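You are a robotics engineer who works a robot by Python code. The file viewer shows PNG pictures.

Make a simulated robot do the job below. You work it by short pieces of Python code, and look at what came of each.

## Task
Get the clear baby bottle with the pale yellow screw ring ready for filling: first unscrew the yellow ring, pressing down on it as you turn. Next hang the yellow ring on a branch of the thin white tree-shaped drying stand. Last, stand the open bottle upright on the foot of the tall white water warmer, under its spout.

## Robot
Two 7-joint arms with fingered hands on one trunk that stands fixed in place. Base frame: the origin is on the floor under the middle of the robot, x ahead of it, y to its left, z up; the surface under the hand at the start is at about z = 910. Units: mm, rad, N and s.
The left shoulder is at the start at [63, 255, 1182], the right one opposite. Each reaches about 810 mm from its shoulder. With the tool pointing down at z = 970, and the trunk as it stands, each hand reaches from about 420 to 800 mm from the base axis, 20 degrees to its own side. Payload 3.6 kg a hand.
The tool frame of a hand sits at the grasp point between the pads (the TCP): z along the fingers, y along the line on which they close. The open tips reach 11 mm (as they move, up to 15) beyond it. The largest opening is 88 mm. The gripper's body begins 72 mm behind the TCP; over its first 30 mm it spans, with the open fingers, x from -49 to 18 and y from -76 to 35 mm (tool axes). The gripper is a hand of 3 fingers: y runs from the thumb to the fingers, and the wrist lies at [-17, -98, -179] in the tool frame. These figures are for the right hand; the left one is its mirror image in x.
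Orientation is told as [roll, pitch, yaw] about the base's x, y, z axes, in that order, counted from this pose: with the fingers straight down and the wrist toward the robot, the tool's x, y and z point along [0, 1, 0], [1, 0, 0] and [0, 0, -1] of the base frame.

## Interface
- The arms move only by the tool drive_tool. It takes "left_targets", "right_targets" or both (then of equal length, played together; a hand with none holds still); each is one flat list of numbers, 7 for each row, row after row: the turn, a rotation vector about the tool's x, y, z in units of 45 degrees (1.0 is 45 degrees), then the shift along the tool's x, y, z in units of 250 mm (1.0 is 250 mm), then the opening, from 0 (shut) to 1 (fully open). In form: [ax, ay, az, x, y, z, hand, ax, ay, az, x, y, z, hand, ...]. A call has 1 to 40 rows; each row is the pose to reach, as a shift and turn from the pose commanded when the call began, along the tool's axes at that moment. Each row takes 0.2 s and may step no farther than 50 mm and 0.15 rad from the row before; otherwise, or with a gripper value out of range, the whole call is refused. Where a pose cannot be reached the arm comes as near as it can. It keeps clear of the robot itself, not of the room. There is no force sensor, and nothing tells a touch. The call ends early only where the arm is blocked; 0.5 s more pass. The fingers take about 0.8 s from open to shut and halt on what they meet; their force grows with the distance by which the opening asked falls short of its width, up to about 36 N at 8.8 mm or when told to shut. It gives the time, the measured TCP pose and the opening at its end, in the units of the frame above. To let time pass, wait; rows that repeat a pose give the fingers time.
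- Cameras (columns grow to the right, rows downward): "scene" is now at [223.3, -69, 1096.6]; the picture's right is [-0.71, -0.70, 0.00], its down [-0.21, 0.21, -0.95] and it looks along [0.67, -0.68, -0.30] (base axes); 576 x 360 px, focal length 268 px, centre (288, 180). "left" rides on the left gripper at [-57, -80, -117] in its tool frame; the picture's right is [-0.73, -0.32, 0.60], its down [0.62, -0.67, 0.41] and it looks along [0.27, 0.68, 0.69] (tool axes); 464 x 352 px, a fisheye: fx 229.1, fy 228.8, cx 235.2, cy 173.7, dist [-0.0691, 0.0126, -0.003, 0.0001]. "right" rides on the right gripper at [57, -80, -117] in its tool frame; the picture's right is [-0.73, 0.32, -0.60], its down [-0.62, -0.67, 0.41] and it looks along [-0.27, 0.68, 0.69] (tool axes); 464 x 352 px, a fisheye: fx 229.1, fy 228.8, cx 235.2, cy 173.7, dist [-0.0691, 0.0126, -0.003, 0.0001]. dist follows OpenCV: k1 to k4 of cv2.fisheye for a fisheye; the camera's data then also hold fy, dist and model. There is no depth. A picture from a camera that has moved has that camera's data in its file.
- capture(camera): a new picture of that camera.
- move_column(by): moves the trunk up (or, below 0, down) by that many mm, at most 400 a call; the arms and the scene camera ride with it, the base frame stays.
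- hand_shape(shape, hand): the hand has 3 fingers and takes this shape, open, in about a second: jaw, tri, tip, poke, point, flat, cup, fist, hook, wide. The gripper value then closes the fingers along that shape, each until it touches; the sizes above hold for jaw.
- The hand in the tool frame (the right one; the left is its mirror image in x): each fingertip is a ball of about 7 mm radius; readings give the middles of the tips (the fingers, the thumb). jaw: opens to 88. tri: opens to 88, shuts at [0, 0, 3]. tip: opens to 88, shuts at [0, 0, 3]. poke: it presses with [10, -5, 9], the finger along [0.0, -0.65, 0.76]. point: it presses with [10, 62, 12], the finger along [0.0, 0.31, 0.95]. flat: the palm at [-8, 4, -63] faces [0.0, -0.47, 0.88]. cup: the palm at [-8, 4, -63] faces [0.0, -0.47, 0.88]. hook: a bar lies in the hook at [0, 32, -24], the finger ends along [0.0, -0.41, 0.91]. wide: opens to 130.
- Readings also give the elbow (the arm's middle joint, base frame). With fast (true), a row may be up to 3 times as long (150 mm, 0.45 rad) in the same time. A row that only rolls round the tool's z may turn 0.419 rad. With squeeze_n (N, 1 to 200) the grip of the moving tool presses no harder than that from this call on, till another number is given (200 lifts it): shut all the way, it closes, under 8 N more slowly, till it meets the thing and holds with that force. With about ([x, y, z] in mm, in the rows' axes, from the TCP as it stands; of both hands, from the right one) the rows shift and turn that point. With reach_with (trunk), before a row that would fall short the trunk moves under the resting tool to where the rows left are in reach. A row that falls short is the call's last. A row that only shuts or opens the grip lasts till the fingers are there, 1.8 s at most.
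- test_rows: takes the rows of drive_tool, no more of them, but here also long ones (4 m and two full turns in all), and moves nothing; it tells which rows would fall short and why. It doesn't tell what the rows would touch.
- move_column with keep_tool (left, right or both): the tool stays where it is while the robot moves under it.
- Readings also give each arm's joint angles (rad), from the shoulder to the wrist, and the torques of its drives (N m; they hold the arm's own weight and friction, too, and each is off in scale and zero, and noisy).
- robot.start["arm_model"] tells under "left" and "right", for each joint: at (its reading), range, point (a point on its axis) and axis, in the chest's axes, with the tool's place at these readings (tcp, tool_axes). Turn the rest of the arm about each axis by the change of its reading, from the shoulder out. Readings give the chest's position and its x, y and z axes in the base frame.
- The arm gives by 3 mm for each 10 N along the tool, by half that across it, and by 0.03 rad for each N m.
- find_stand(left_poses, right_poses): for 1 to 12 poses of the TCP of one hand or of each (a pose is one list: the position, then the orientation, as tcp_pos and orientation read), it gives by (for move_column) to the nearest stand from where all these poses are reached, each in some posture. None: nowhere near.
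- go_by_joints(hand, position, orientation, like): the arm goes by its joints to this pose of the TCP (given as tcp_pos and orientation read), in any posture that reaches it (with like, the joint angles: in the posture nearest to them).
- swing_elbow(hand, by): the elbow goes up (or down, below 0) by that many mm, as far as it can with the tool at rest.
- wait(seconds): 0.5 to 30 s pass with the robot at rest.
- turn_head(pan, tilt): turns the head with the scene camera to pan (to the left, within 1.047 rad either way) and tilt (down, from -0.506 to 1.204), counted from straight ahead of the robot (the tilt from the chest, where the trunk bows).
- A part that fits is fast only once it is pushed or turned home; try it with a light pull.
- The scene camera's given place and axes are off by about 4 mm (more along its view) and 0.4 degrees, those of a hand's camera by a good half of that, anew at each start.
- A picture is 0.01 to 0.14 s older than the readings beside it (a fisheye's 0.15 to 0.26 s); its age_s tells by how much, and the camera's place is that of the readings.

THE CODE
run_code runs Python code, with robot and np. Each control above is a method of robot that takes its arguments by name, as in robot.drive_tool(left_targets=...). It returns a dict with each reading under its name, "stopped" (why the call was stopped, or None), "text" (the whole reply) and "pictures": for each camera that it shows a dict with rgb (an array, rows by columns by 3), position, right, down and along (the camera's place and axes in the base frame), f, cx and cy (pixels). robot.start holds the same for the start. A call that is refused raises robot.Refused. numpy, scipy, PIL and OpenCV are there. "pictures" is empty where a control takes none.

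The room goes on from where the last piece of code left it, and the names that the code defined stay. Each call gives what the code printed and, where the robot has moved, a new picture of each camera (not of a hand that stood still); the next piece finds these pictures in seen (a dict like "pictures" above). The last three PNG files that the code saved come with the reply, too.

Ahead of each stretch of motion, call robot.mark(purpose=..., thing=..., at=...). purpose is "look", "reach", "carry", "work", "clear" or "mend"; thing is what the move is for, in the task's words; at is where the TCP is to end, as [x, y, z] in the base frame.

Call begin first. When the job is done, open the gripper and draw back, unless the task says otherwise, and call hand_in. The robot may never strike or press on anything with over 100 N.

Request:
begin()

```text
The code runs in /workdir/runs/start0.
t: 0.0
left_tcp_pos: [508.4, -41.5, 1220.0]
left_orientation: [0.003, 0.003, 0.0]
left_opening: 87.6
left_shape: jaw
left_fingertips: [[-10.0, 51.5, 2.5], [9.5, 51.2, 2.9], [-0.2, -51.7, 0.5]]
left_joint angles: [1.808, -0.056, -0.97, 1.417, 0.887, -2.016, 1.148]
left_joint torques: [18.86, -0.26, 2.38, 0.11, -0.54, -0.22, 0.03]
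left_elbow: [370.3, 213.8, 1237.5]
right_tcp_pos: [361.6, -446.2, 1190.0]
right_orientation: [-0.001, -0.001, 0.0]
right_opening: 87.6
right_shape: jaw
right_fingertips: [[10.5, 50.4, 3.0], [-10.3, 51.7, 3.2], [-0.1, -50.6, 1.3]]
right_joint angles: [0.164, 1.457, 0.773, 2.124, 1.581, -1.77, 0.482]
right_joint torques: [3.32, 11.2, 4.01, -2.1, -0.04, 0.53, -0.12]
right_elbow: [84.1, -566.6, 1168.9]
trunk travel left (down, up): [-325.0, 432.0]
chest position: [46.9, -2.4, 1183.5]
chest axes: [[0.9936, 0.0002, -0.1133], [0.0, 1.0, 0.0015], [0.1133, -0.0015, 0.9936]]
head pan, tilt: [-0.792, 0.302]
at 0 s; pictures: scene, right, left
```

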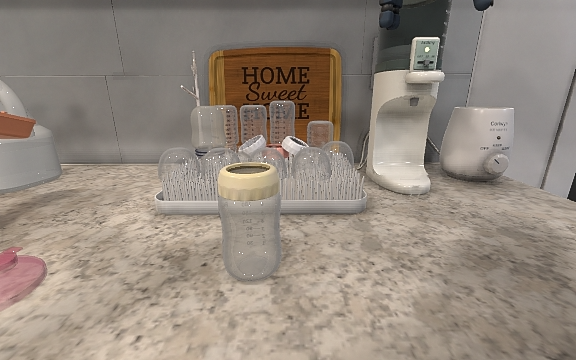

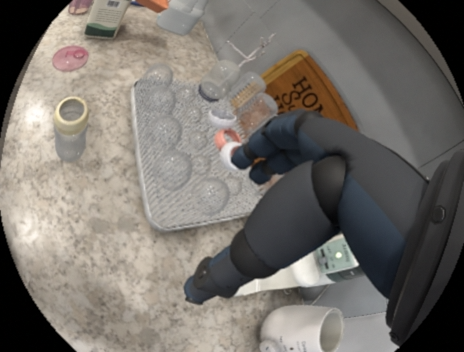

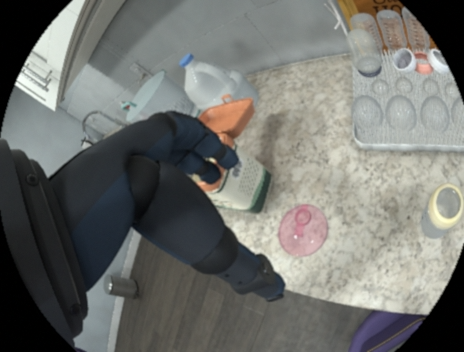

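```python
import numpy as np, cv2
from PIL import Image
S=robot.start
print(S.keys())
for k,p in S['pictures'].items():
    print(k,{a:(np.round(b,4).tolist() if not isinstance(b,(str,type(None))) else b) for a,b in p.items() if a!='rgb'})
print(S['arm_model'])
def save(p,name,box=None,s=3):
    im=Image.fromarray(np.asarray(p['rgb']).astype(np.uint8))
    if box: im=im.crop(box)
    im=im.resize((int(im.width*s),int(im.height*s)),Image.LANCZOS); im.save(name)
P0=S['pictures']
save(P0['scene'],'a.png',s=3)
save(P0['right'],'b.png',s=3)
save(P0['left'],'c.png',s=3)
```

```text
dict_keys(['stopped', 'text', 't', 'left_tcp_pos', 'left_orientation', 'left_opening', 'left_shape', 'left_fingertips', 'left_joint angles', 'left_joint torques', 'left_elbow', 'right_tcp_pos', 'right_orientation', 'right_opening', 'right_shape', 'right_fingertips', 'right_joint angles', 'right_joint torques', 'right_elbow', 'trunk travel left (down, up)', 'chest position', 'chest axes', 'head pan, tilt', 'pictures', 'arm_model'])
scene {'position': [223.3, -69.0, 1096.6], 'right': [-0.7116, -0.7026, 0.001], 'down': [-0.2112, 0.2126, -0.954], 'along': [0.6701, -0.6791, -0.2997], 'f': 267.5, 'cx': 288.0, 'cy': 180.0, 'age_s': 0.025}
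right {'position': [280.4, -390.3, 1306.9], 'right': [0.3208, -0.7346, 0.598], 'down': [-0.6643, -0.6245, -0.4107], 'along': [0.6752, -0.2655, -0.6882], 'f': 229.1, 'cx': 235.2, 'cy': 173.7, 'fy': 228.8, 'dist': [-0.0691, 0.0126, -0.003, 0.0001], 'model': 'fisheye', 'age_s': 0.18}
left {'position': [428.1, -97.8, 1336.1], 'right': [-0.3204, -0.7337, -0.5992], 'down': [-0.665, 0.6247, -0.4093], 'along': [0.6746, 0.2673, -0.688], 'f': 229.1, 'cx': 235.2, 'cy': 173.7, 'fy': 228.8, 'dist': [-0.0691, 0.0126, -0.003, 0.0001], 'model': 'fisheye', 'age_s': 0.205}
{'left': {'at': [1.80781, -0.05655, -0.97075, 1.41721, 0.8875, -2.01638, 1.14825], 'range': [[-1.15192, 2.96706], [-0.40143, 2.56563], [-2.56563, 2.56563], [0.03491, 2.51327], [-2.86234, 2.86234], [-2.00713, 2.00713], [-3.00197, 3.00197]], 'point': [[16.5, 188.4, 0.3], [16.5, 256.4, 0.2], [107.3, 251.2, 22.4], [313.9, 214.9, 89.9], [339.9, 141.1, 146.8], [334.2, -19.8, 258.1], [372.2, -19.9, 218.3]], 'axis': [[-0.0002, -1.0, 0.0015], [-0.2375, 0.0015, 0.9714], [-0.9698, 0.0563, -0.2373], [0.1649, -0.565, -0.8084], [0.0291, 0.8221, -0.5687], [-0.6604, -0.4113, -0.6283], [-0.6896, 0.001, 0.7241]], 'slides': [False, False, False, False, False, False, False], 'tcp': [452.0, -36.8, 91.6], 'tool_axes': [[-0.0002, 1.0, -0.0016], [0.9934, 0.0003, 0.115], [0.115, -0.0016, -0.9934]]}, 'right': {'at': [0.16336, 1.45683, 0.77353, 2.12441, 1.58179, -1.76941, 0.48136], 'range': [[-1.15192, 2.96706], [-0.40143, 2.56563], [-2.56563, 2.56563], [0.03491, 2.51327], [-2.86234, 2.86234], [-2.00713, 2.00713], [-3.00197, 3.00197]], 'point': [[16.5, -184.8, 0.9], [16.4, -252.8, 1.0], [18.2, -345.8, -9.4], [39.5, -565.1, -10.1], [94.4, -548.9, 67.8], [190.9, -459.6, 212.9], [228.8, -459.7, 173.1]], 'axis': [[-0.0002, -1.0, 0.0015], [-0.9862, -0.0001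, -0.1655], [0.0186, -0.9937, -0.1106], [-0.8066, -0.0803, 0.5856], [0.4927, 0.4559, 0.7412], [0.3353, -0.8855, 0.3217], [0.69, -0.0017, -0.7238]], 'slides': [False, False, False, False, False, False, False], 'tcp': [308.7, -443.3, 46.4], 'tool_axes': [[-0.0002, 1.0, -0.0025], [0.9933, 0.0005, 0.1155], [0.1155, -0.0024, -0.9933]]}}
at 0 s; pictures: a.png, b.png, c.png
```

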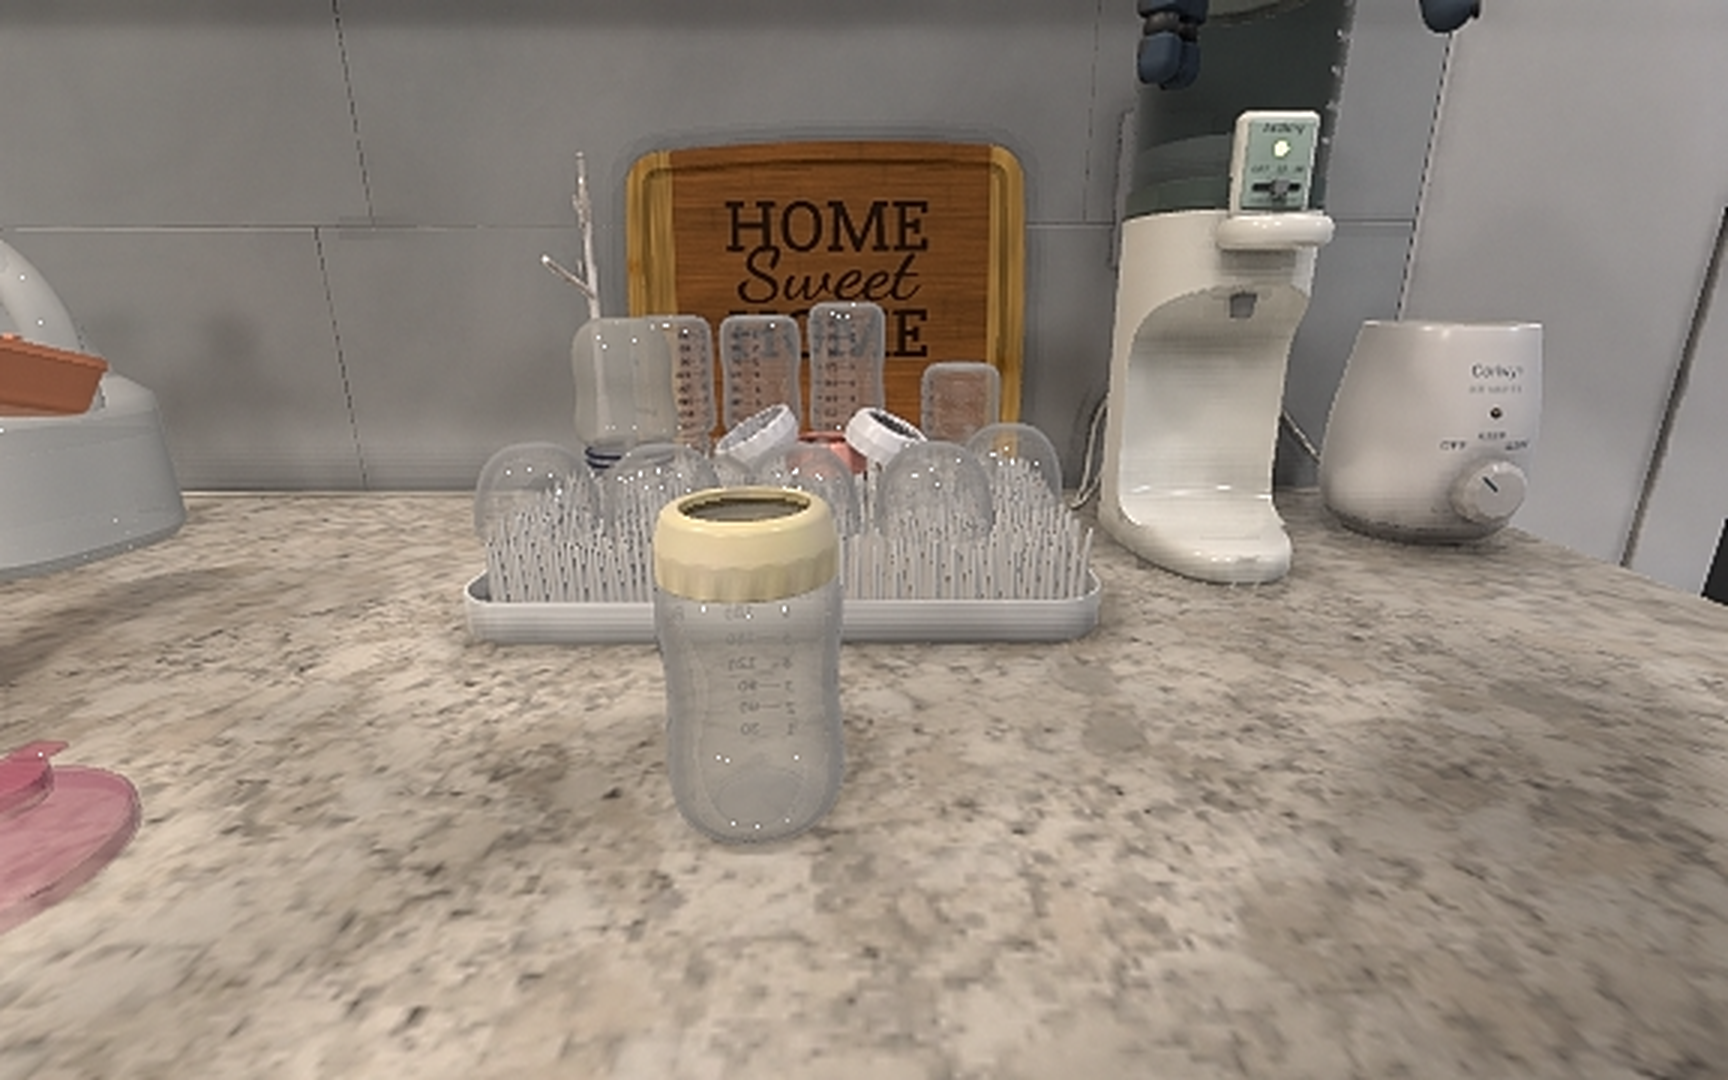

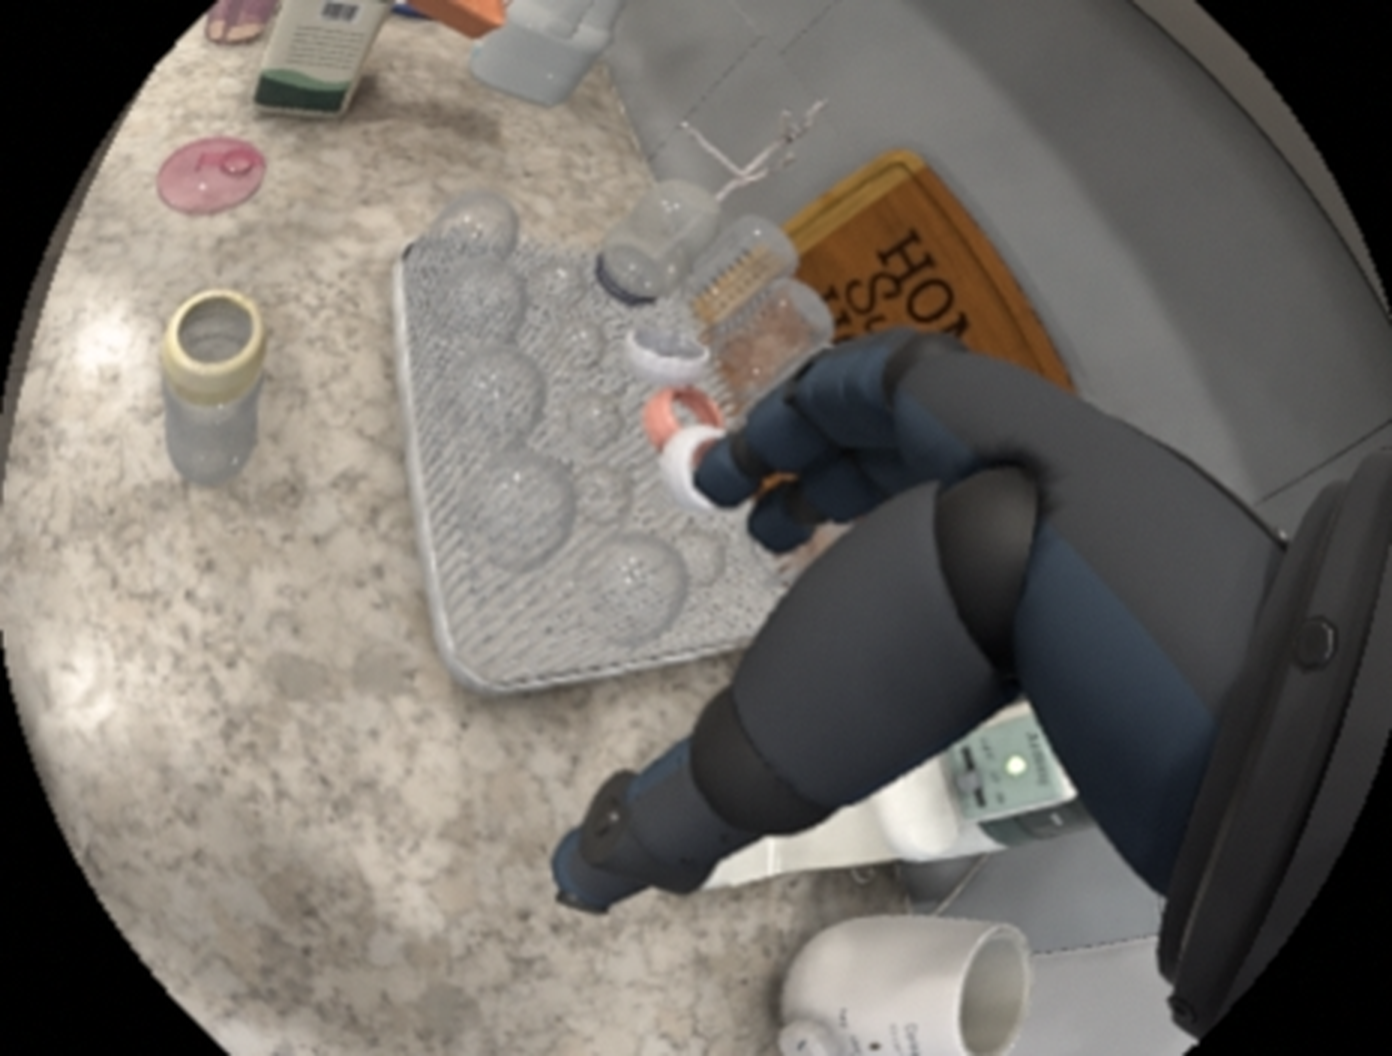

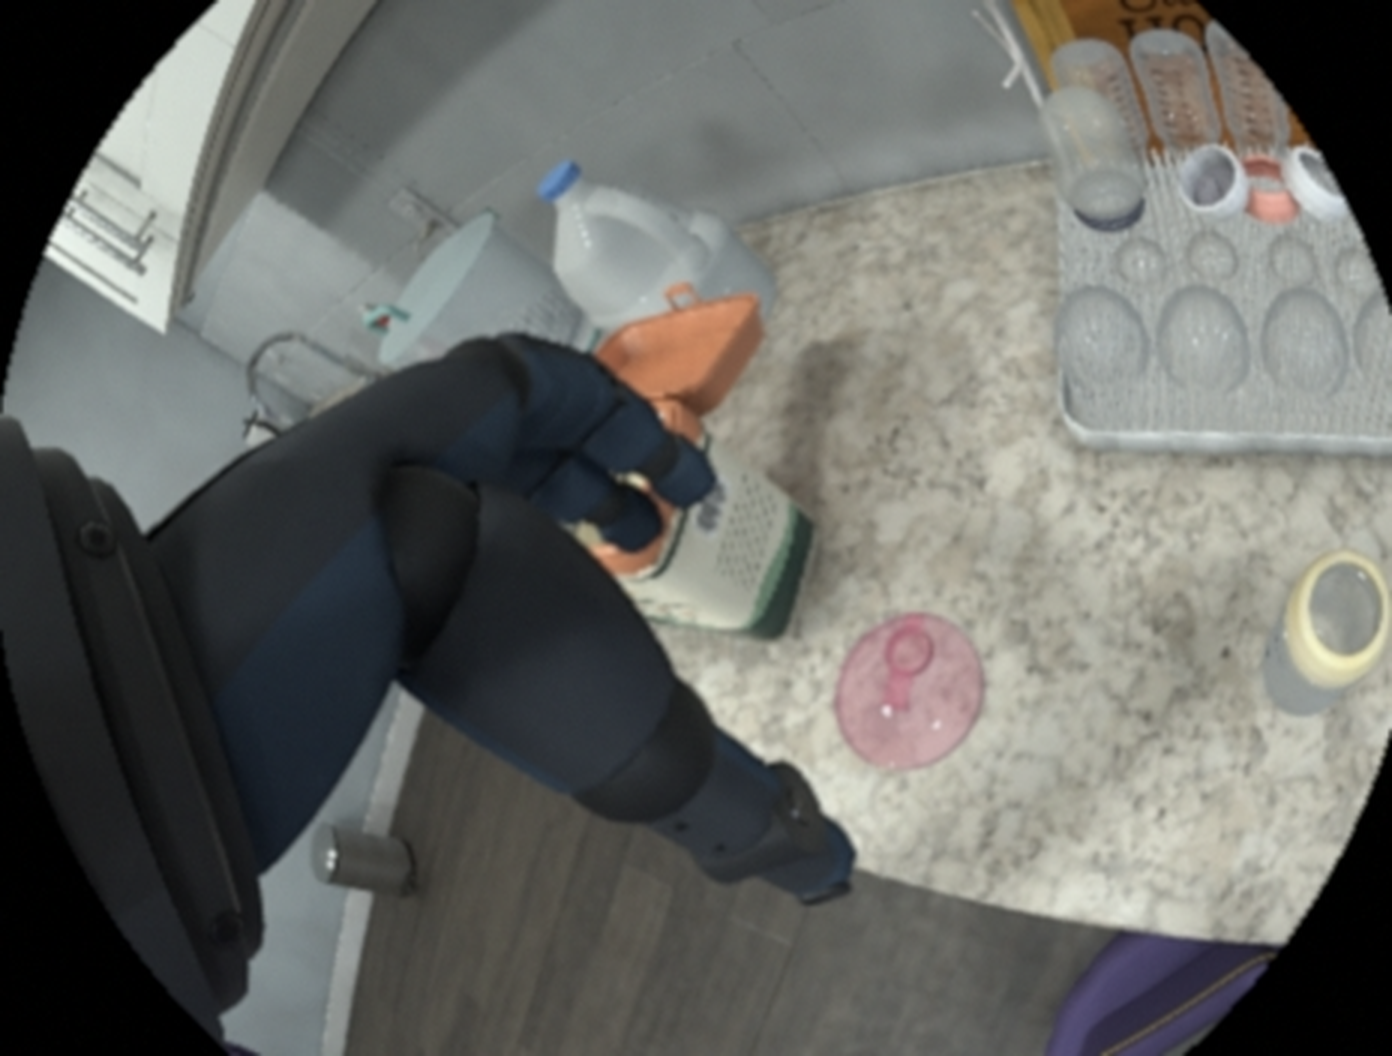

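```python
from scipy.spatial.transform import Rotation as Rot
from scipy.optimize import least_squares
np.set_printoptions(precision=3,suppress=True,linewidth=160)
def camR(p):
    M=np.array([p['right'],p['down'],p['along']],float).T
    U,_,V=np.linalg.svd(M); return U@V
def ray(p,u,v):
    if p.get('model')=='fisheye':
        x=(u-p['cx'])/p['f']; y=(v-p['cy'])/p['fy']; rd=np.hypot(x,y); th=rd; k=p['dist']
        for _ in range(30):
            th=rd/(1+k[0]*th**2+k[1]*th**4+k[2]*th**6+k[3]*th**8)
        d=np.array([np.sin(th)*x/max(rd,1e-9),np.sin(th)*y/max(rd,1e-9),np.cos(th)])
    else:
        d=np.array([(u-p['cx'])/p['f'],(v-p['cy'])/p['f'],1.]); d/=np.linalg.norm(d)
    return np.array(p['position'],float),camR(p)@d
def proj(p,X):
    X=np.atleast_2d(np.array(X,float)); c=(X-np.array(p['position']))@camR(p)
    if p.get('model')=='fisheye':
        r=np.hypot(c[:,0],c[:,1]); th=np.arctan2(r,c[:,2]); k=p['dist']
        td=th*(1+k[0]*th**2+k[1]*th**4+k[2]*th**6+k[3]*th**8)
        o=np.c_[p['cx']+p['f']*td*c[:,0]/r,p['cy']+p['fy']*td*c[:,1]/r]
    else:
        o=np.c_[p['cx']+p['f']*c[:,0]/c[:,2],p['cy']+p['f']*c[:,1]/c[:,2]]
    return o
def onz(p,u,v,z):
    o,d=ray(p,u,v); return o+d*(z-o[2])/d[2]
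def tri(*obs):
    A=np.zeros((3,3));b=np.zeros(3);rs=[ray(*o) for o in obs]
    for o,d in rs:
        M=np.eye(3)-np.outer(d,d);A+=M;b+=M@o
    X=np.linalg.solve(A,b)
    return X,np.array([np.linalg.norm(np.cross(X-o,d)) for o,d in rs])
def zoom(p,name,box,s=8,pts=None,grid=10,interp=cv2.INTER_CUBIC,gain=None):
    im=np.asarray(p['rgb']).astype(np.uint8)[box[1]:box[3],box[0]:box[2]]
    if gain: im=np.clip((im.astype(float)-gain[0])*255/(gain[1]-gain[0]),0,255).astype(np.uint8)
    im=cv2.resize(im,None,fx=s,fy=s,interpolation=interp)
    im=np.ascontiguousarray(im)
    if grid:
        for u in range((box[0]+grid-1)//grid*grid,box[2],grid):
            x=int((u-box[0]+0.5)*s); cv2.line(im,(x,0),(x,8),(255,255,0),1); cv2.putText(im,str(u),(x-12,20),0,0.4,(255,255,0),1)
        for v in range((box[1]+grid-1)//grid*grid,box[3],grid):
            y=int((v-box[1]+0.5)*s); cv2.line(im,(0,y),(8,y),(255,255,0),1); cv2.putText(im,str(v),(10,y+4),0,0.4,(255,255,0),1)
    if pts is not None:
        cols=[(255,0,0),(0,255,0),(0,128,255),(255,0,255),(0,255,255)]
        for i,pp in enumerate(pts):
            for u,v in proj(p,pp):
                if np.isfinite(u+v) and abs(u)<5000 and abs(v)<5000: cv2.circle(im,(int((u-box[0]+0.5)*s),int((v-box[1]+0.5)*s)),1,cols[i%5],-1)
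    if name: Image.fromarray(im).save(name)
    return im
zoom(P0['scene'],'a.png',(200,150,300,290),8)
zoom(P0['scene'],'b.png',(165,40,245,170),9)
zoom(P0['right'],'c.png',(195,20,295,110),11)
print(tri((P0['scene'],248,168.3),(P0['right'],71.5,109),(P0['left'],448,202)))
print(onz(P0['scene'],252,281,910))
```

```text
(array([ 435.26 , -225.665, 1030.356]), array([3.215, 3.702, 3.991]))
[ 417.269 -211.562  910.   ]
at 0 s; pictures: a.png, b.png, c.png
```

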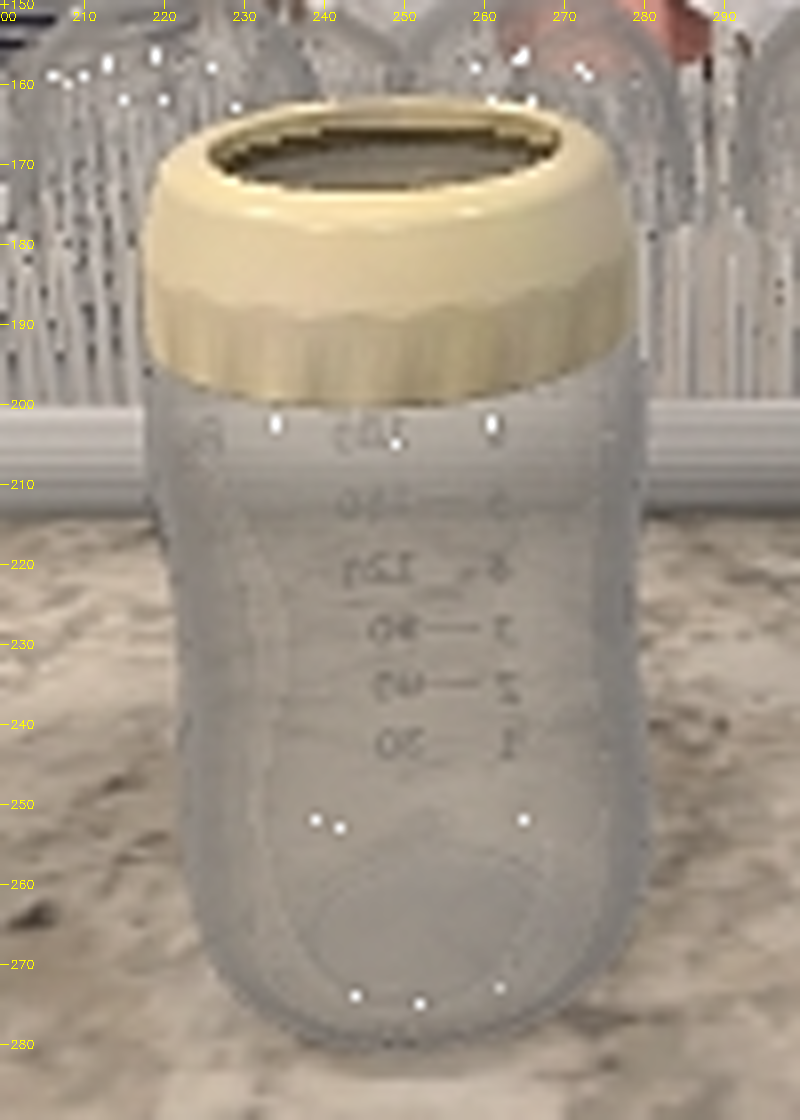

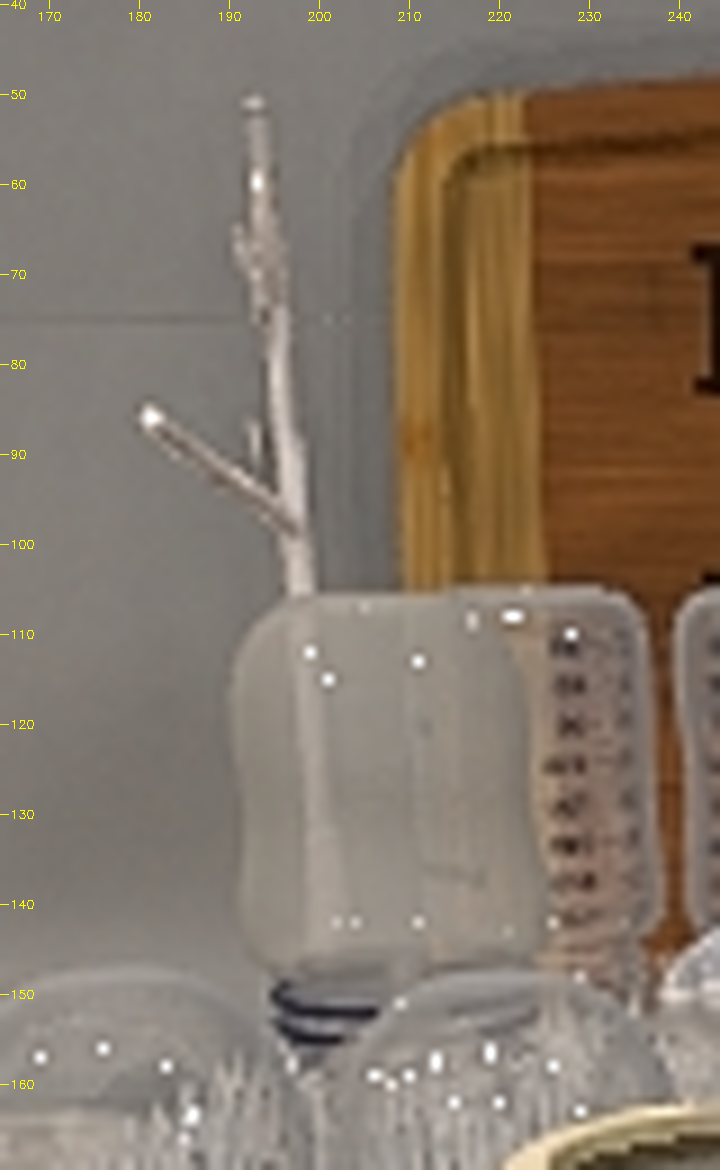

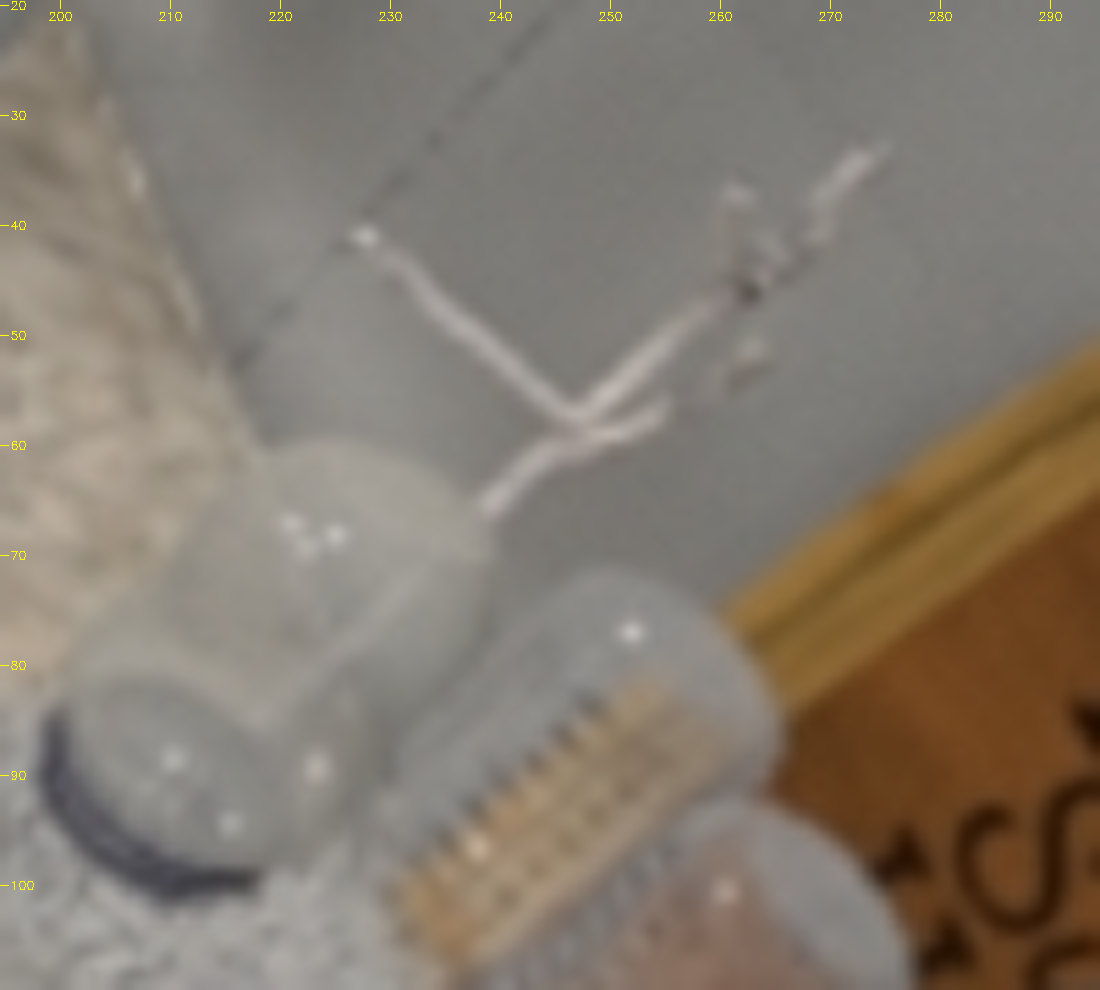

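```python
sc,rc,lc=P0['scene'],P0['right'],P0['left']
print('branch tip',tri((sc,181.2,85.8),(rc,227.6,41)))
print('branch root',tri((sc,197.3,98.6),(rc,247.3,57.8)))
print('top',tri((sc,192.7,51),(rc,274,33.5)))
print('second',tri((sc,191,66),(rc,261.5,37)))
print('third',tri((sc,193,87),(rc,263,51)))
zoom(lc,'a.png',(305,0,400,90),11)
zoom(sc,'b.png',(350,20,470,210),6)
zoom(rc,'c.png',(220,215,380,352),7)
```

```text
branch tip (array([ 757.339, -312.743, 1117.773]), array([3.186, 3.186]))
branch root (array([ 811.146, -370.311, 1094.561]), array([4.798, 4.798]))
top (array([ 811.998, -372.159, 1190.834]), array([2.956, 2.956]))
second (array([ 805.12 , -359.62 , 1162.124]), array([5.774, 5.774]))
third (array([ 856.654, -385.336, 1121.26 ]), array([5.681, 5.681]))
at 0 s; pictures: a.png, b.png, c.png
```

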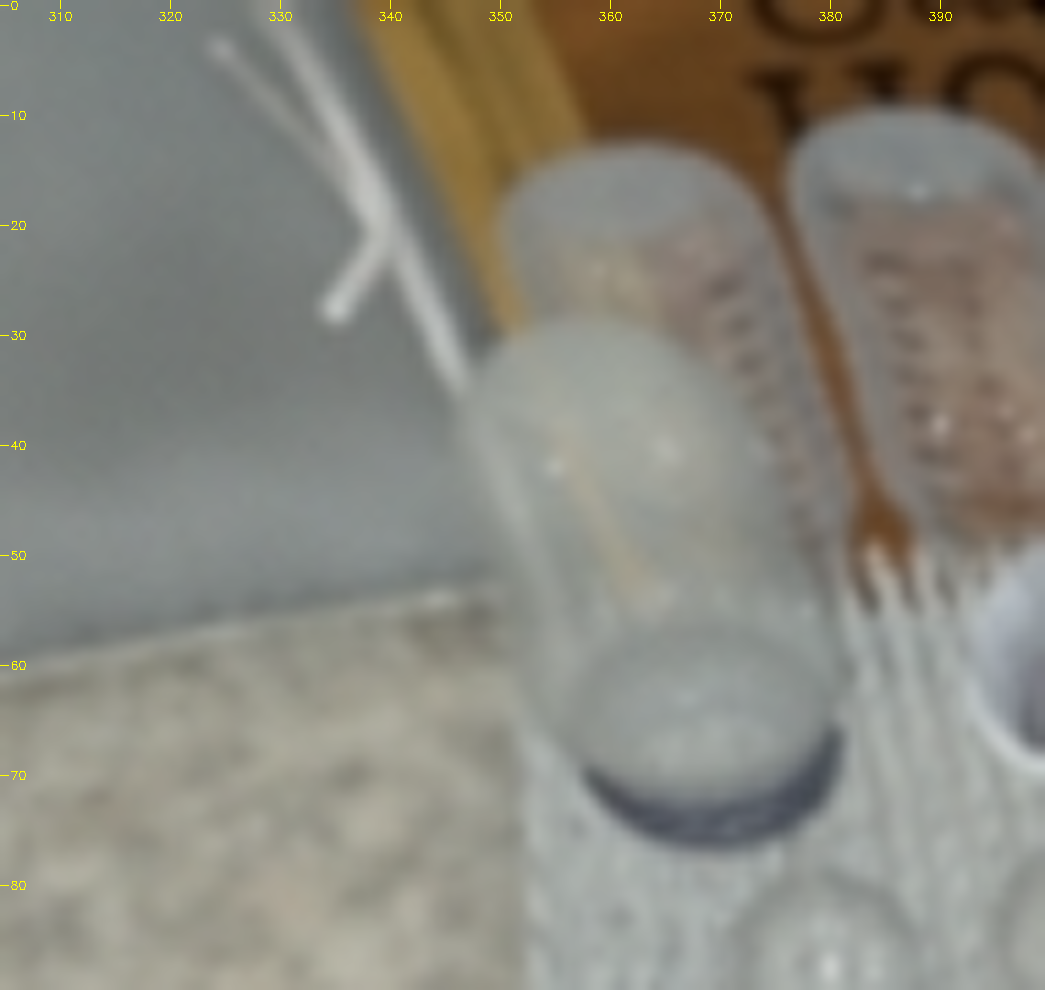

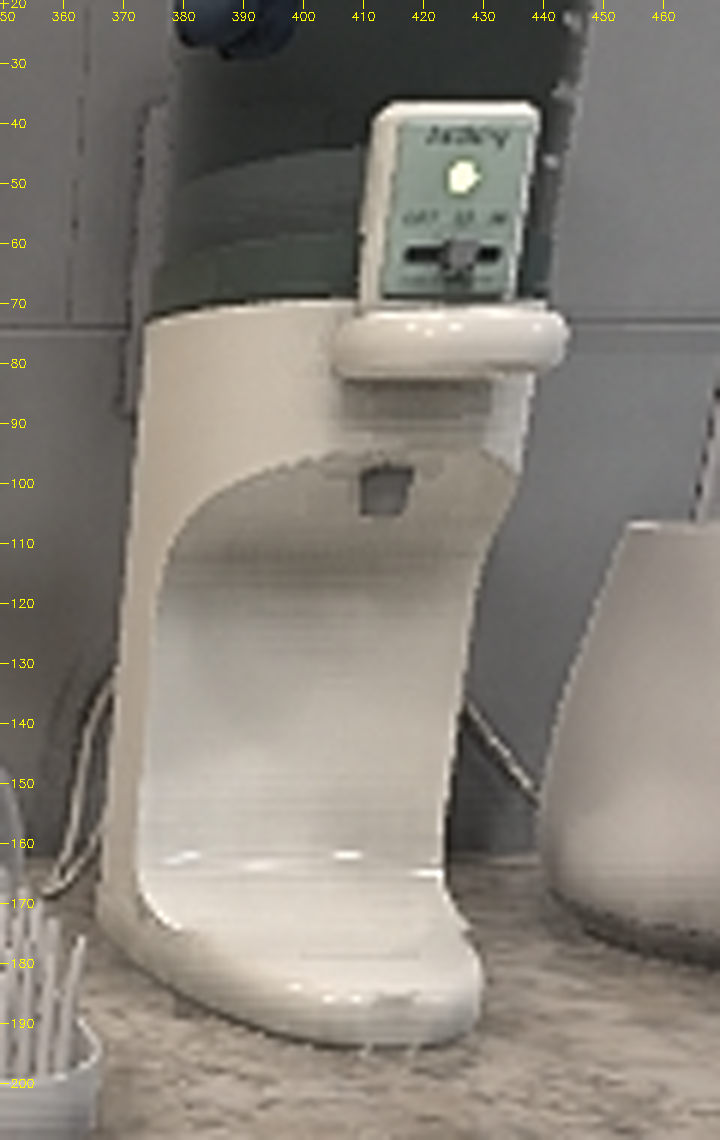

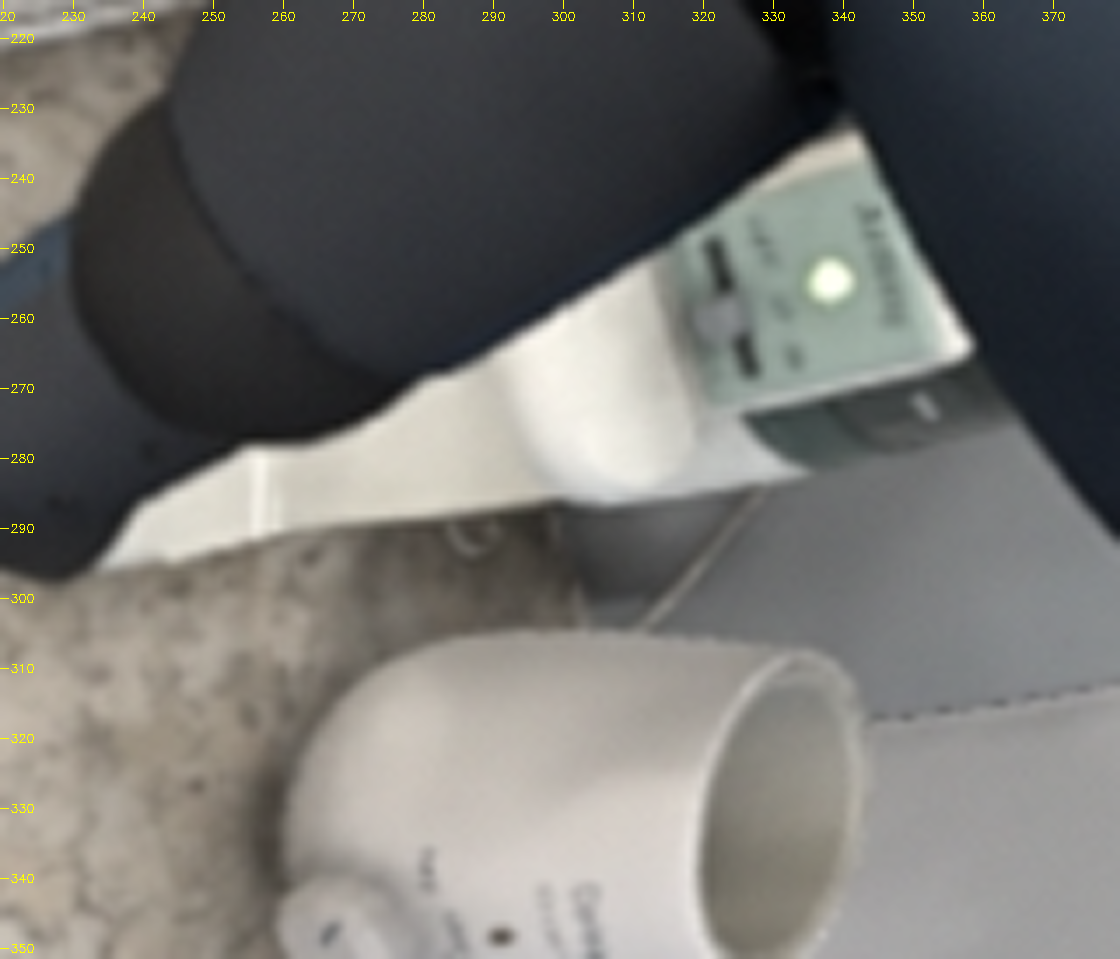

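```python
print('branch tip',tri((sc,181.2,85.8),(rc,227.6,41),(lc,335,27.5)))
print('branch root',tri((sc,197.3,98.6),(rc,247.3,57.8),(lc,339.5,20)))
print('back tip',tri((sc,193,87),(rc,263,51),(lc,324.5,4)))
print('led',tri((sc,426.5,49),(rc,338,254.6)))
print('foot front',onz(sc,415,193.5,910), 'foot left',onz(sc,366,173,910))
print('wall',onz(sc,80,164,910),onz(sc,150,163.5,910),onz(sc,432,163,910))
print('tray',onz(sc,165,214,910),onz(sc,355,213,910))
def topview(p,z=910,x=(150,1000),y=(-850,350),s=1.0):
    xs=np.arange(x[1],x[0],-1/s); ys=np.arange(y[1],y[0],-1/s)
    X,Y=np.meshgrid(xs,ys,indexing='ij'); Pw=np.c_[X.ravel(),Y.ravel(),np.full(X.size,z)]
    uv=proj(p,Pw); c=(Pw-np.array(p['position']))@camR(p); uv[c[:,2]<=0]=-10
    im=cv2.remap(np.asarray(p['rgb']).astype(np.uint8),uv[:,0].reshape(X.shape).astype(np.float32),uv[:,1].reshape(X.shape).astype(np.float32),cv2.INTER_CUBIC)
    return im
def gridify(im,x=(150,1000),y=(-850,350),s=1.0,st=100):
    im=im.copy()
    for xx in range(-1000,1500,st):
        r=int((x[1]-xx)*s); cv2.line(im,(0,r),(im.shape[1],r),(0,255,255),1); cv2.putText(im,str(xx),(2,r-2),0,0.45,(255,255,0),1)
    for yy in range(-1500,1500,st):
        c=int((y[1]-yy)*s); cv2.line(im,(c,0),(c,im.shape[0]),(0,255,255),1); cv2.putText(im,str(yy),(c+2,12),0,0.45,(255,255,0),1)
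    return im
for n,p in zip('abc',(sc,rc,lc)): Image.fromarray(gridify(topview(p))).save(n+'.png')
R0=np.array([[0,1,0],[1,0,0],[0,0,-1.]]).T
def rpy2R(o): return Rot.from_euler('xyz',o).as_matrix()@R0
def R2rpy(R): return Rot.from_matrix(R@R0.T).as_euler('xyz')
def pose(p,R): return [float(a) for a in list(p)+list(R2rpy(R))]
def unit(v): v=np.array(v,float); return v/np.linalg.norm(v)
def azel(az,el): az,el=np.radians([az,el]); return np.array([np.cos(az)*np.cos(el),np.sin(az)*np.cos(el),np.sin(el)])
def side(hand,az,el=0,roll=0):
    z=azel(az,el); up=np.array([0,0,1.]); x=unit(up-z*(up@z))*(1 if hand=='right' else -1)
    return np.array([x,np.cross(z,x),z]).T@Rot.from_euler('z',roll,degrees=True).as_matrix()
def down(yaw): return rpy2R([0,0,np.radians(yaw)])
for roll in (0,90,-90):
    print(roll,robot.find_stand(left_poses=[pose([785,-340,1100],side('left',-46,-16,roll))])['text'])
    print(roll,robot.find_stand(right_poses=[pose([785,-340,1100],side('right',-46,-16,roll))])['text'])
```

```text
branch tip (array([ 757.913, -314.094, 1119.168]), array([4.03 , 3.309, 3.487]))
branch root (array([ 810.557, -371.102, 1095.539]), array([5.161, 4.73 , 2.292]))
back tip (array([ 858.829, -386.819, 1122.762]), array([6.726, 5.299, 3.877]))
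led (array([ 414.91 , -606.46 , 1176.008]), array([1.783, 1.783]))
foot front [ 396.05  -607.214  910.   ] foot left [ 541.593 -673.819  910.   ]
wall [1170.937 -180.548  910.   ] [1035.282 -323.947  910.   ] [ 458.337 -906.691  910.   ]
tray [ 653.019 -214.689  910.   ] [ 431.668 -439.769  910.   ]
0 by: None
0 by: None
90 by: None
90 by: None
-90 by: None
-90 by: -300.0
at 0 s; pictures: scene, a.png, b.png, c.png
```

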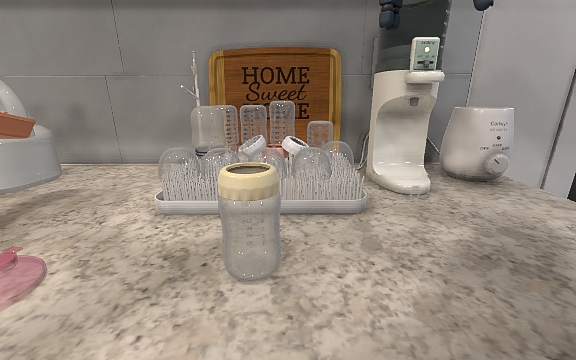

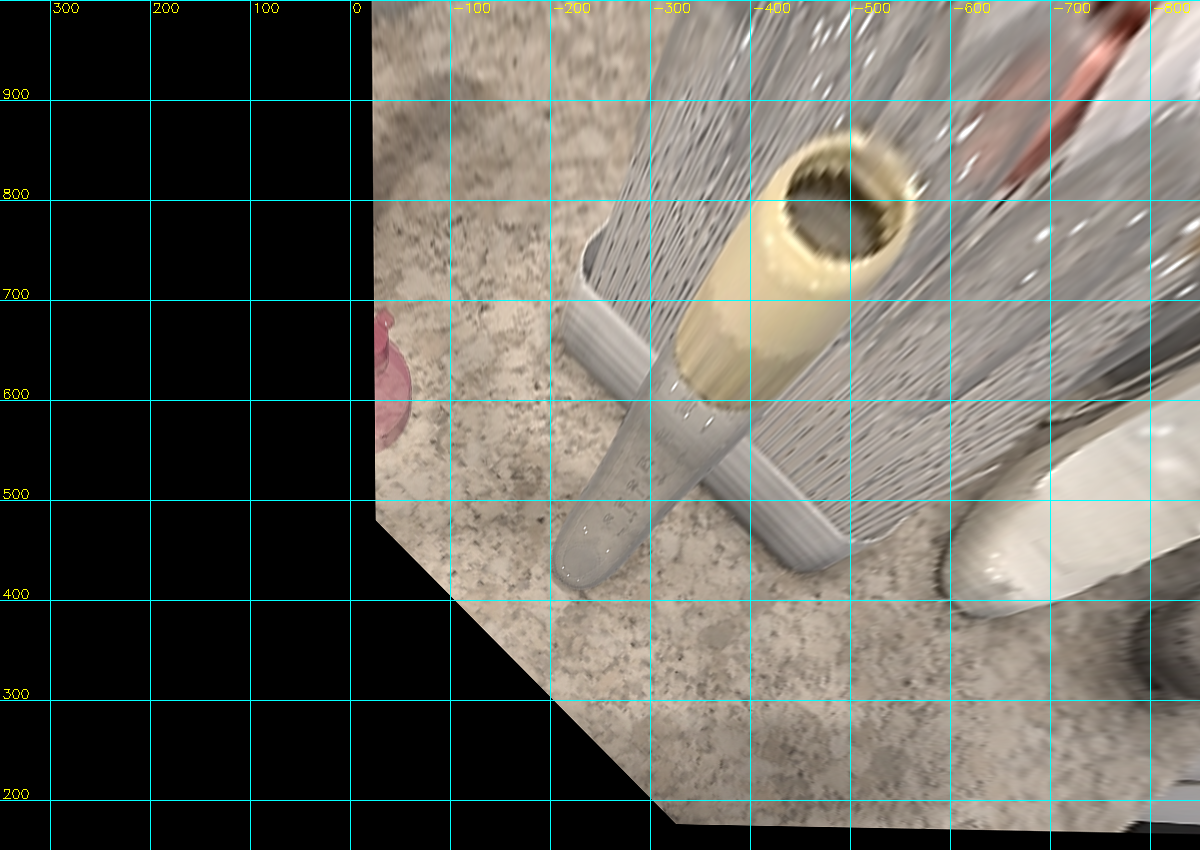

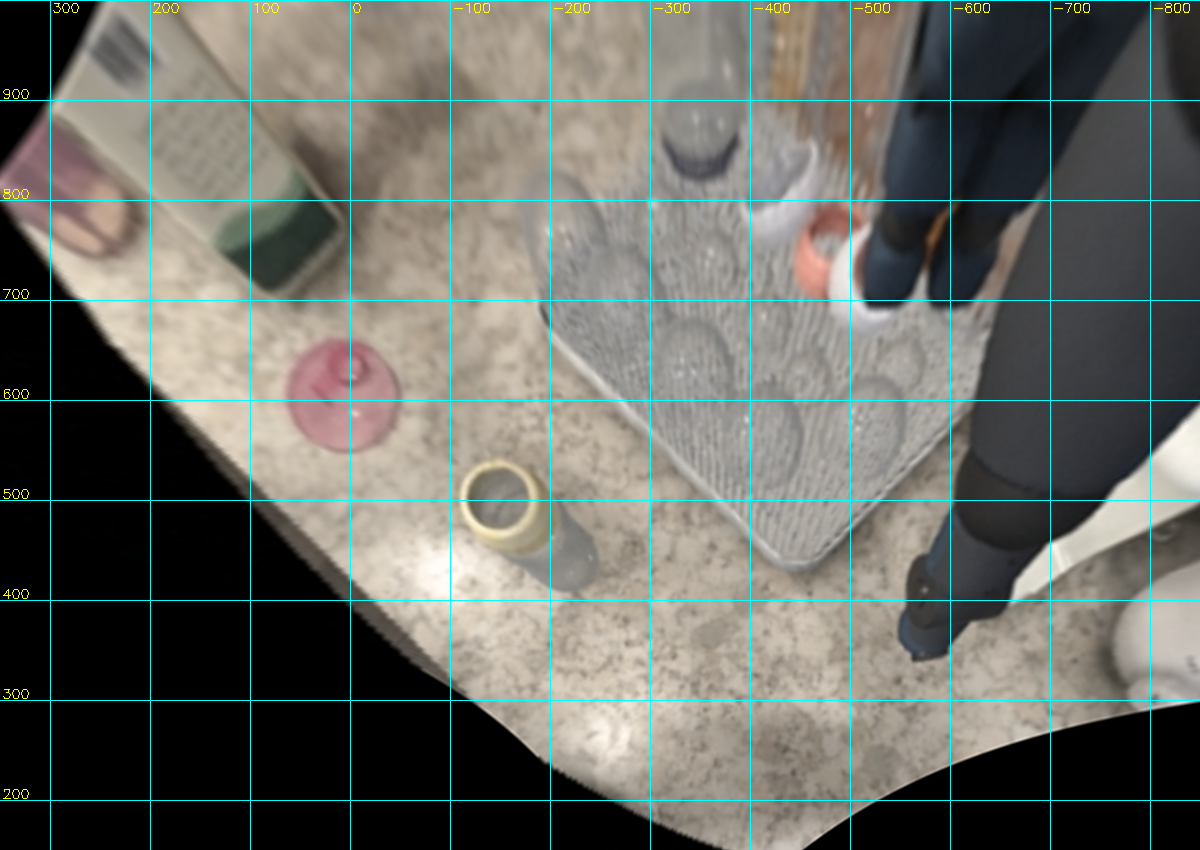

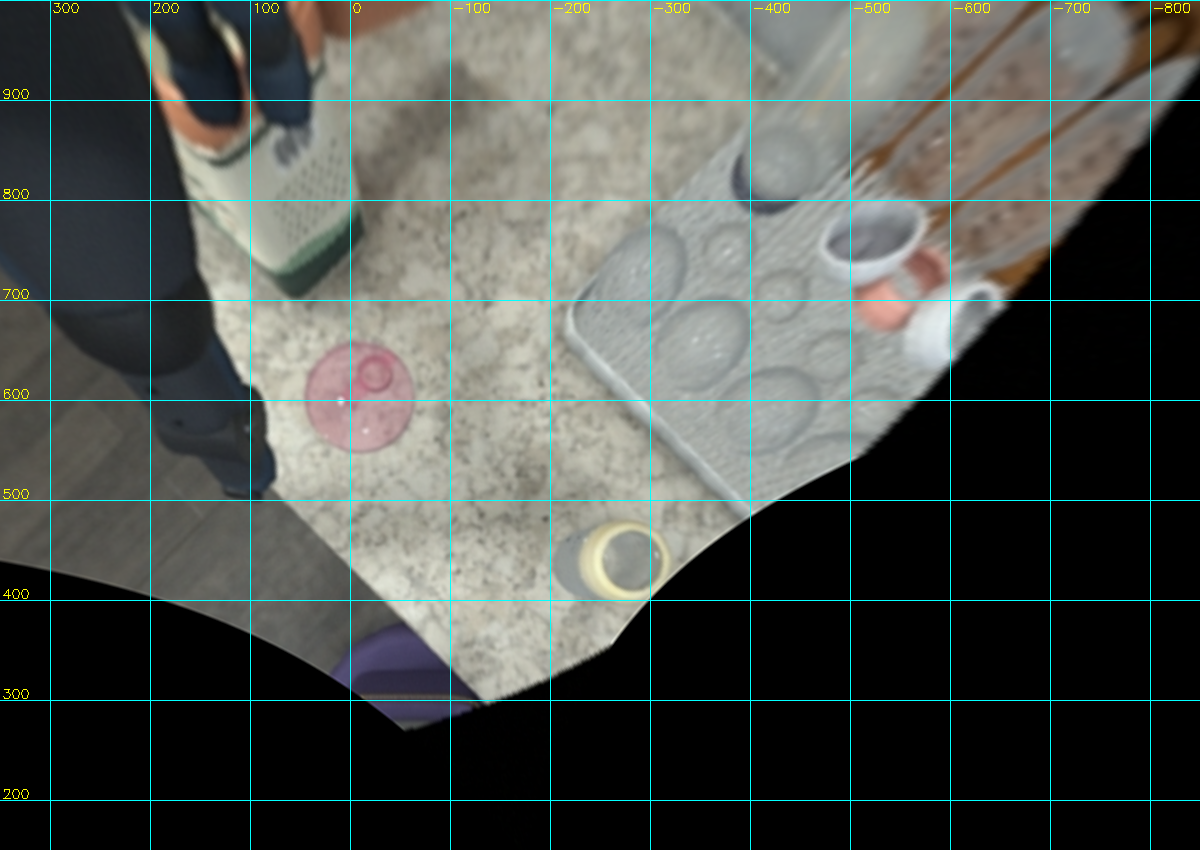

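```python
AM=S['arm_model']; ST={k:v for k,v in S.items()}
def chest(st=None):
    st=st or ST
    M=np.array(st['chest axes'],float).T; U,_,V=np.linalg.svd(M)
    return np.array(st['chest position'],float),U@V
def rodr(a,t):
    K=np.array([[0,-a[2],a[1]],[a[2],0,-a[0]],[-a[1],a[0],0]]); return np.eye(3)+np.sin(t)*K+(1-np.cos(t))*K@K
def fk(h,q,ch=None,full=False):
    m=AM[h]; c,C=ch or chest(); R=C.copy(); t=c.copy(); pts=[];axs=[]
    for i in range(7):
        a=unit(m['axis'][i]); p=np.array(m['point'][i]); pts.append(R@p+t); axs.append(R@a)
        Ri=rodr(a,q[i]-m['at'][i]); t=t+R@(p-Ri@p); R=R@Ri
    P=R@np.array(m['tcp'])+t; Rt=R@np.array(m['tool_axes']).T
    return (P,Rt,np.array(pts),np.array(axs)) if full else (P,Rt)
def ik(h,P,R,q0,ch=None,it=60,marg=0.03):
    rg=np.array(AM[h]['range']); q=np.array(q0,float); ch=ch or chest()
    for k in range(it):
        p,r,pts,axs=fk(h,q,ch,True)
        e=np.r_[(P-p)/300,cv2.Rodrigues(R@r.T)[0].ravel()]
        if np.linalg.norm(e)<5e-4: break
        J=np.vstack([np.cross(axs,p-pts).T/300,axs.T])
        free=np.ones(7)
        for _ in range(3):
            Jf=J*free; dq=Jf.T@np.linalg.solve(Jf@Jf.T+1e-3*np.eye(6),e)
            bad=((q<=rg[:,0]+marg+1e-6)&(dq<0))|((q>=rg[:,1]-marg-1e-6)&(dq>0))
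            if not bad.any(): break
            free[bad]=0
        dq*=min(1,0.4/max(np.abs(dq).max(),1e-9)); q=np.clip(q+dq,rg[:,0]+marg,rg[:,1]-marg)
    return q,np.linalg.norm(e)
rng=np.random.default_rng(0)
def iks(h,P,R,n=12,ch=None):
    rg=np.array(AM[h]['range']); out=[]
    for i in range(n):
        q,e=ik(h,np.array(P,float),R,rng.uniform(rg[:,0],rg[:,1]),ch)
        if e<2e-3: out.append(q)
    return out
def margin(h,q):
    rg=np.array(AM[h]['range']); return np.minimum(q-rg[:,0],rg[:,1]-q).min()
for h in ('left','right'): print(fk(h,S[h+'_joint angles'])[0],S[h+'_tcp_pos'])
B=np.array([435,-226,1018.])
for sgn in (1,-1):
    q=np.array(S['right_joint angles'])
    for yaw in range(0,sgn*260,sgn*20):
        q,e=ik('right',B,down(yaw),q)
        print(yaw,q,round(e,3),fk('right',q,full=True)[2][3])
```

```text
[ 506.635  -39.028 1223.594] [508.4, -41.5, 1220.0]
[ 358.909 -445.948 1194.032] [361.6, -446.2, 1190.0]
0 [-0.55   2.376  0.573  2.393  1.042 -0.898  1.717] 0.0 [ 227.485 -460.09  1353.376]
20 [-0.489  2.305  0.469  2.348  1.096 -0.62   1.28 ] 0.0 [ 208.321 -477.902 1348.351]
40 [-0.395  2.433  0.262  2.253  1.554 -0.222  0.568] 0.0 [ 205.127 -452.629 1380.048]
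60 [-0.62   2.166  0.584  2.125  2.051 -0.527 -0.328] 0.0 [ 207.1   -504.508 1306.277]
80 [-0.827  2.134  0.821  1.982  2.292 -0.773 -0.85 ] 0.0 [ 223.92  -507.657 1275.446]
100 [-0.958  2.194  0.954  1.839  2.429 -1.009 -1.234] 0.0 [ 248.133 -494.607 1264.379]
120 [-1.04   2.288  1.029  1.711  2.486 -1.238 -1.54 ] 0.0 [ 273.932 -473.883 1259.978]
140 [-1.09   2.39   1.074  1.611  2.483 -1.446 -1.806] 0.0 [ 297.205 -449.576 1258.021]
160 [-1.119  2.484  1.101  1.55   2.433 -1.622 -2.055] 0.0 [ 315.521 -425.221 1257.856]
180 [-1.122  2.536  1.121  1.57   2.34  -1.746 -2.292] 0.023 [ 323.619 -411.314 1260.374]
200 [-1.122  2.536  1.16   1.661  2.203 -1.836 -2.516] 0.066 [ 323.528 -410.916 1261.462]
220 [-1.122  2.536  1.194  1.762  2.048 -1.902 -2.752] 0.087 [ 323.431 -410.61  1262.379]
240 [-1.122  2.536  1.222  1.882  1.884 -1.939 -2.972] 0.088 [ 323.331 -410.367 1263.17 ]
0 [-0.55   2.376  0.573  2.393  1.042 -0.898  1.717] 0.0 [ 227.485 -460.09  1353.376]
-20 [-0.607  2.493  0.661  2.378  1.151 -1.123  2.057] 0.0 [ 251.345 -429.493 1362.492]
-40 [-0.744  2.536  0.831  2.307  1.306 -1.398  2.304] 0.0 [ 279.007 -415.19  1343.821]
-60 [-0.954  2.536  1.061  2.194  1.425 -1.704  2.534] 0.0 [ 307.295 -411.969 1301.109]
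-80 [-1.122  2.536  1.24   2.073  1.533 -1.923  2.78 ] 0.018 [ 323.261 -410.224 1263.665]
-100 [-1.122  2.536  1.231  1.939  1.699 -1.948  2.972] 0.073 [ 323.295 -410.292 1263.427]
-120 [-1.039  2.536  1.086  1.736  1.895 -1.88   2.972] 0.216 [ 316.394 -411.682 1280.718]
-140 [-0.881  2.536  0.803  1.632  2.174 -1.73   2.972] 0.354 [ 299.036 -415.646 1312.331]
-160 [-0.768  2.536  0.526  1.588  2.465 -1.589  2.972] 0.478 [ 283.273 -420.862 1331.918]
-180 [-0.682  2.536  0.252  1.628  2.777 -1.416  2.972] 0.58 [ 268.846 -426.929 1345.009]
-200 [-0.698  2.536  0.151  1.593  2.832 -1.381  2.972] 0.707 [ 270.559 -429.298 1340.252]
-220 [-0.71   2.536  0.081  1.538  2.832 -1.403  2.972] 0.924 [ 271.815 -430.962 1336.72 ]
-240 [-0.021  2.536 -0.631  2.355  2.832 -0.746  2.972] 1.181 [ 118.999 -447.075 1423.673]
at 0 s; pictures: none, as the robot has not moved
```

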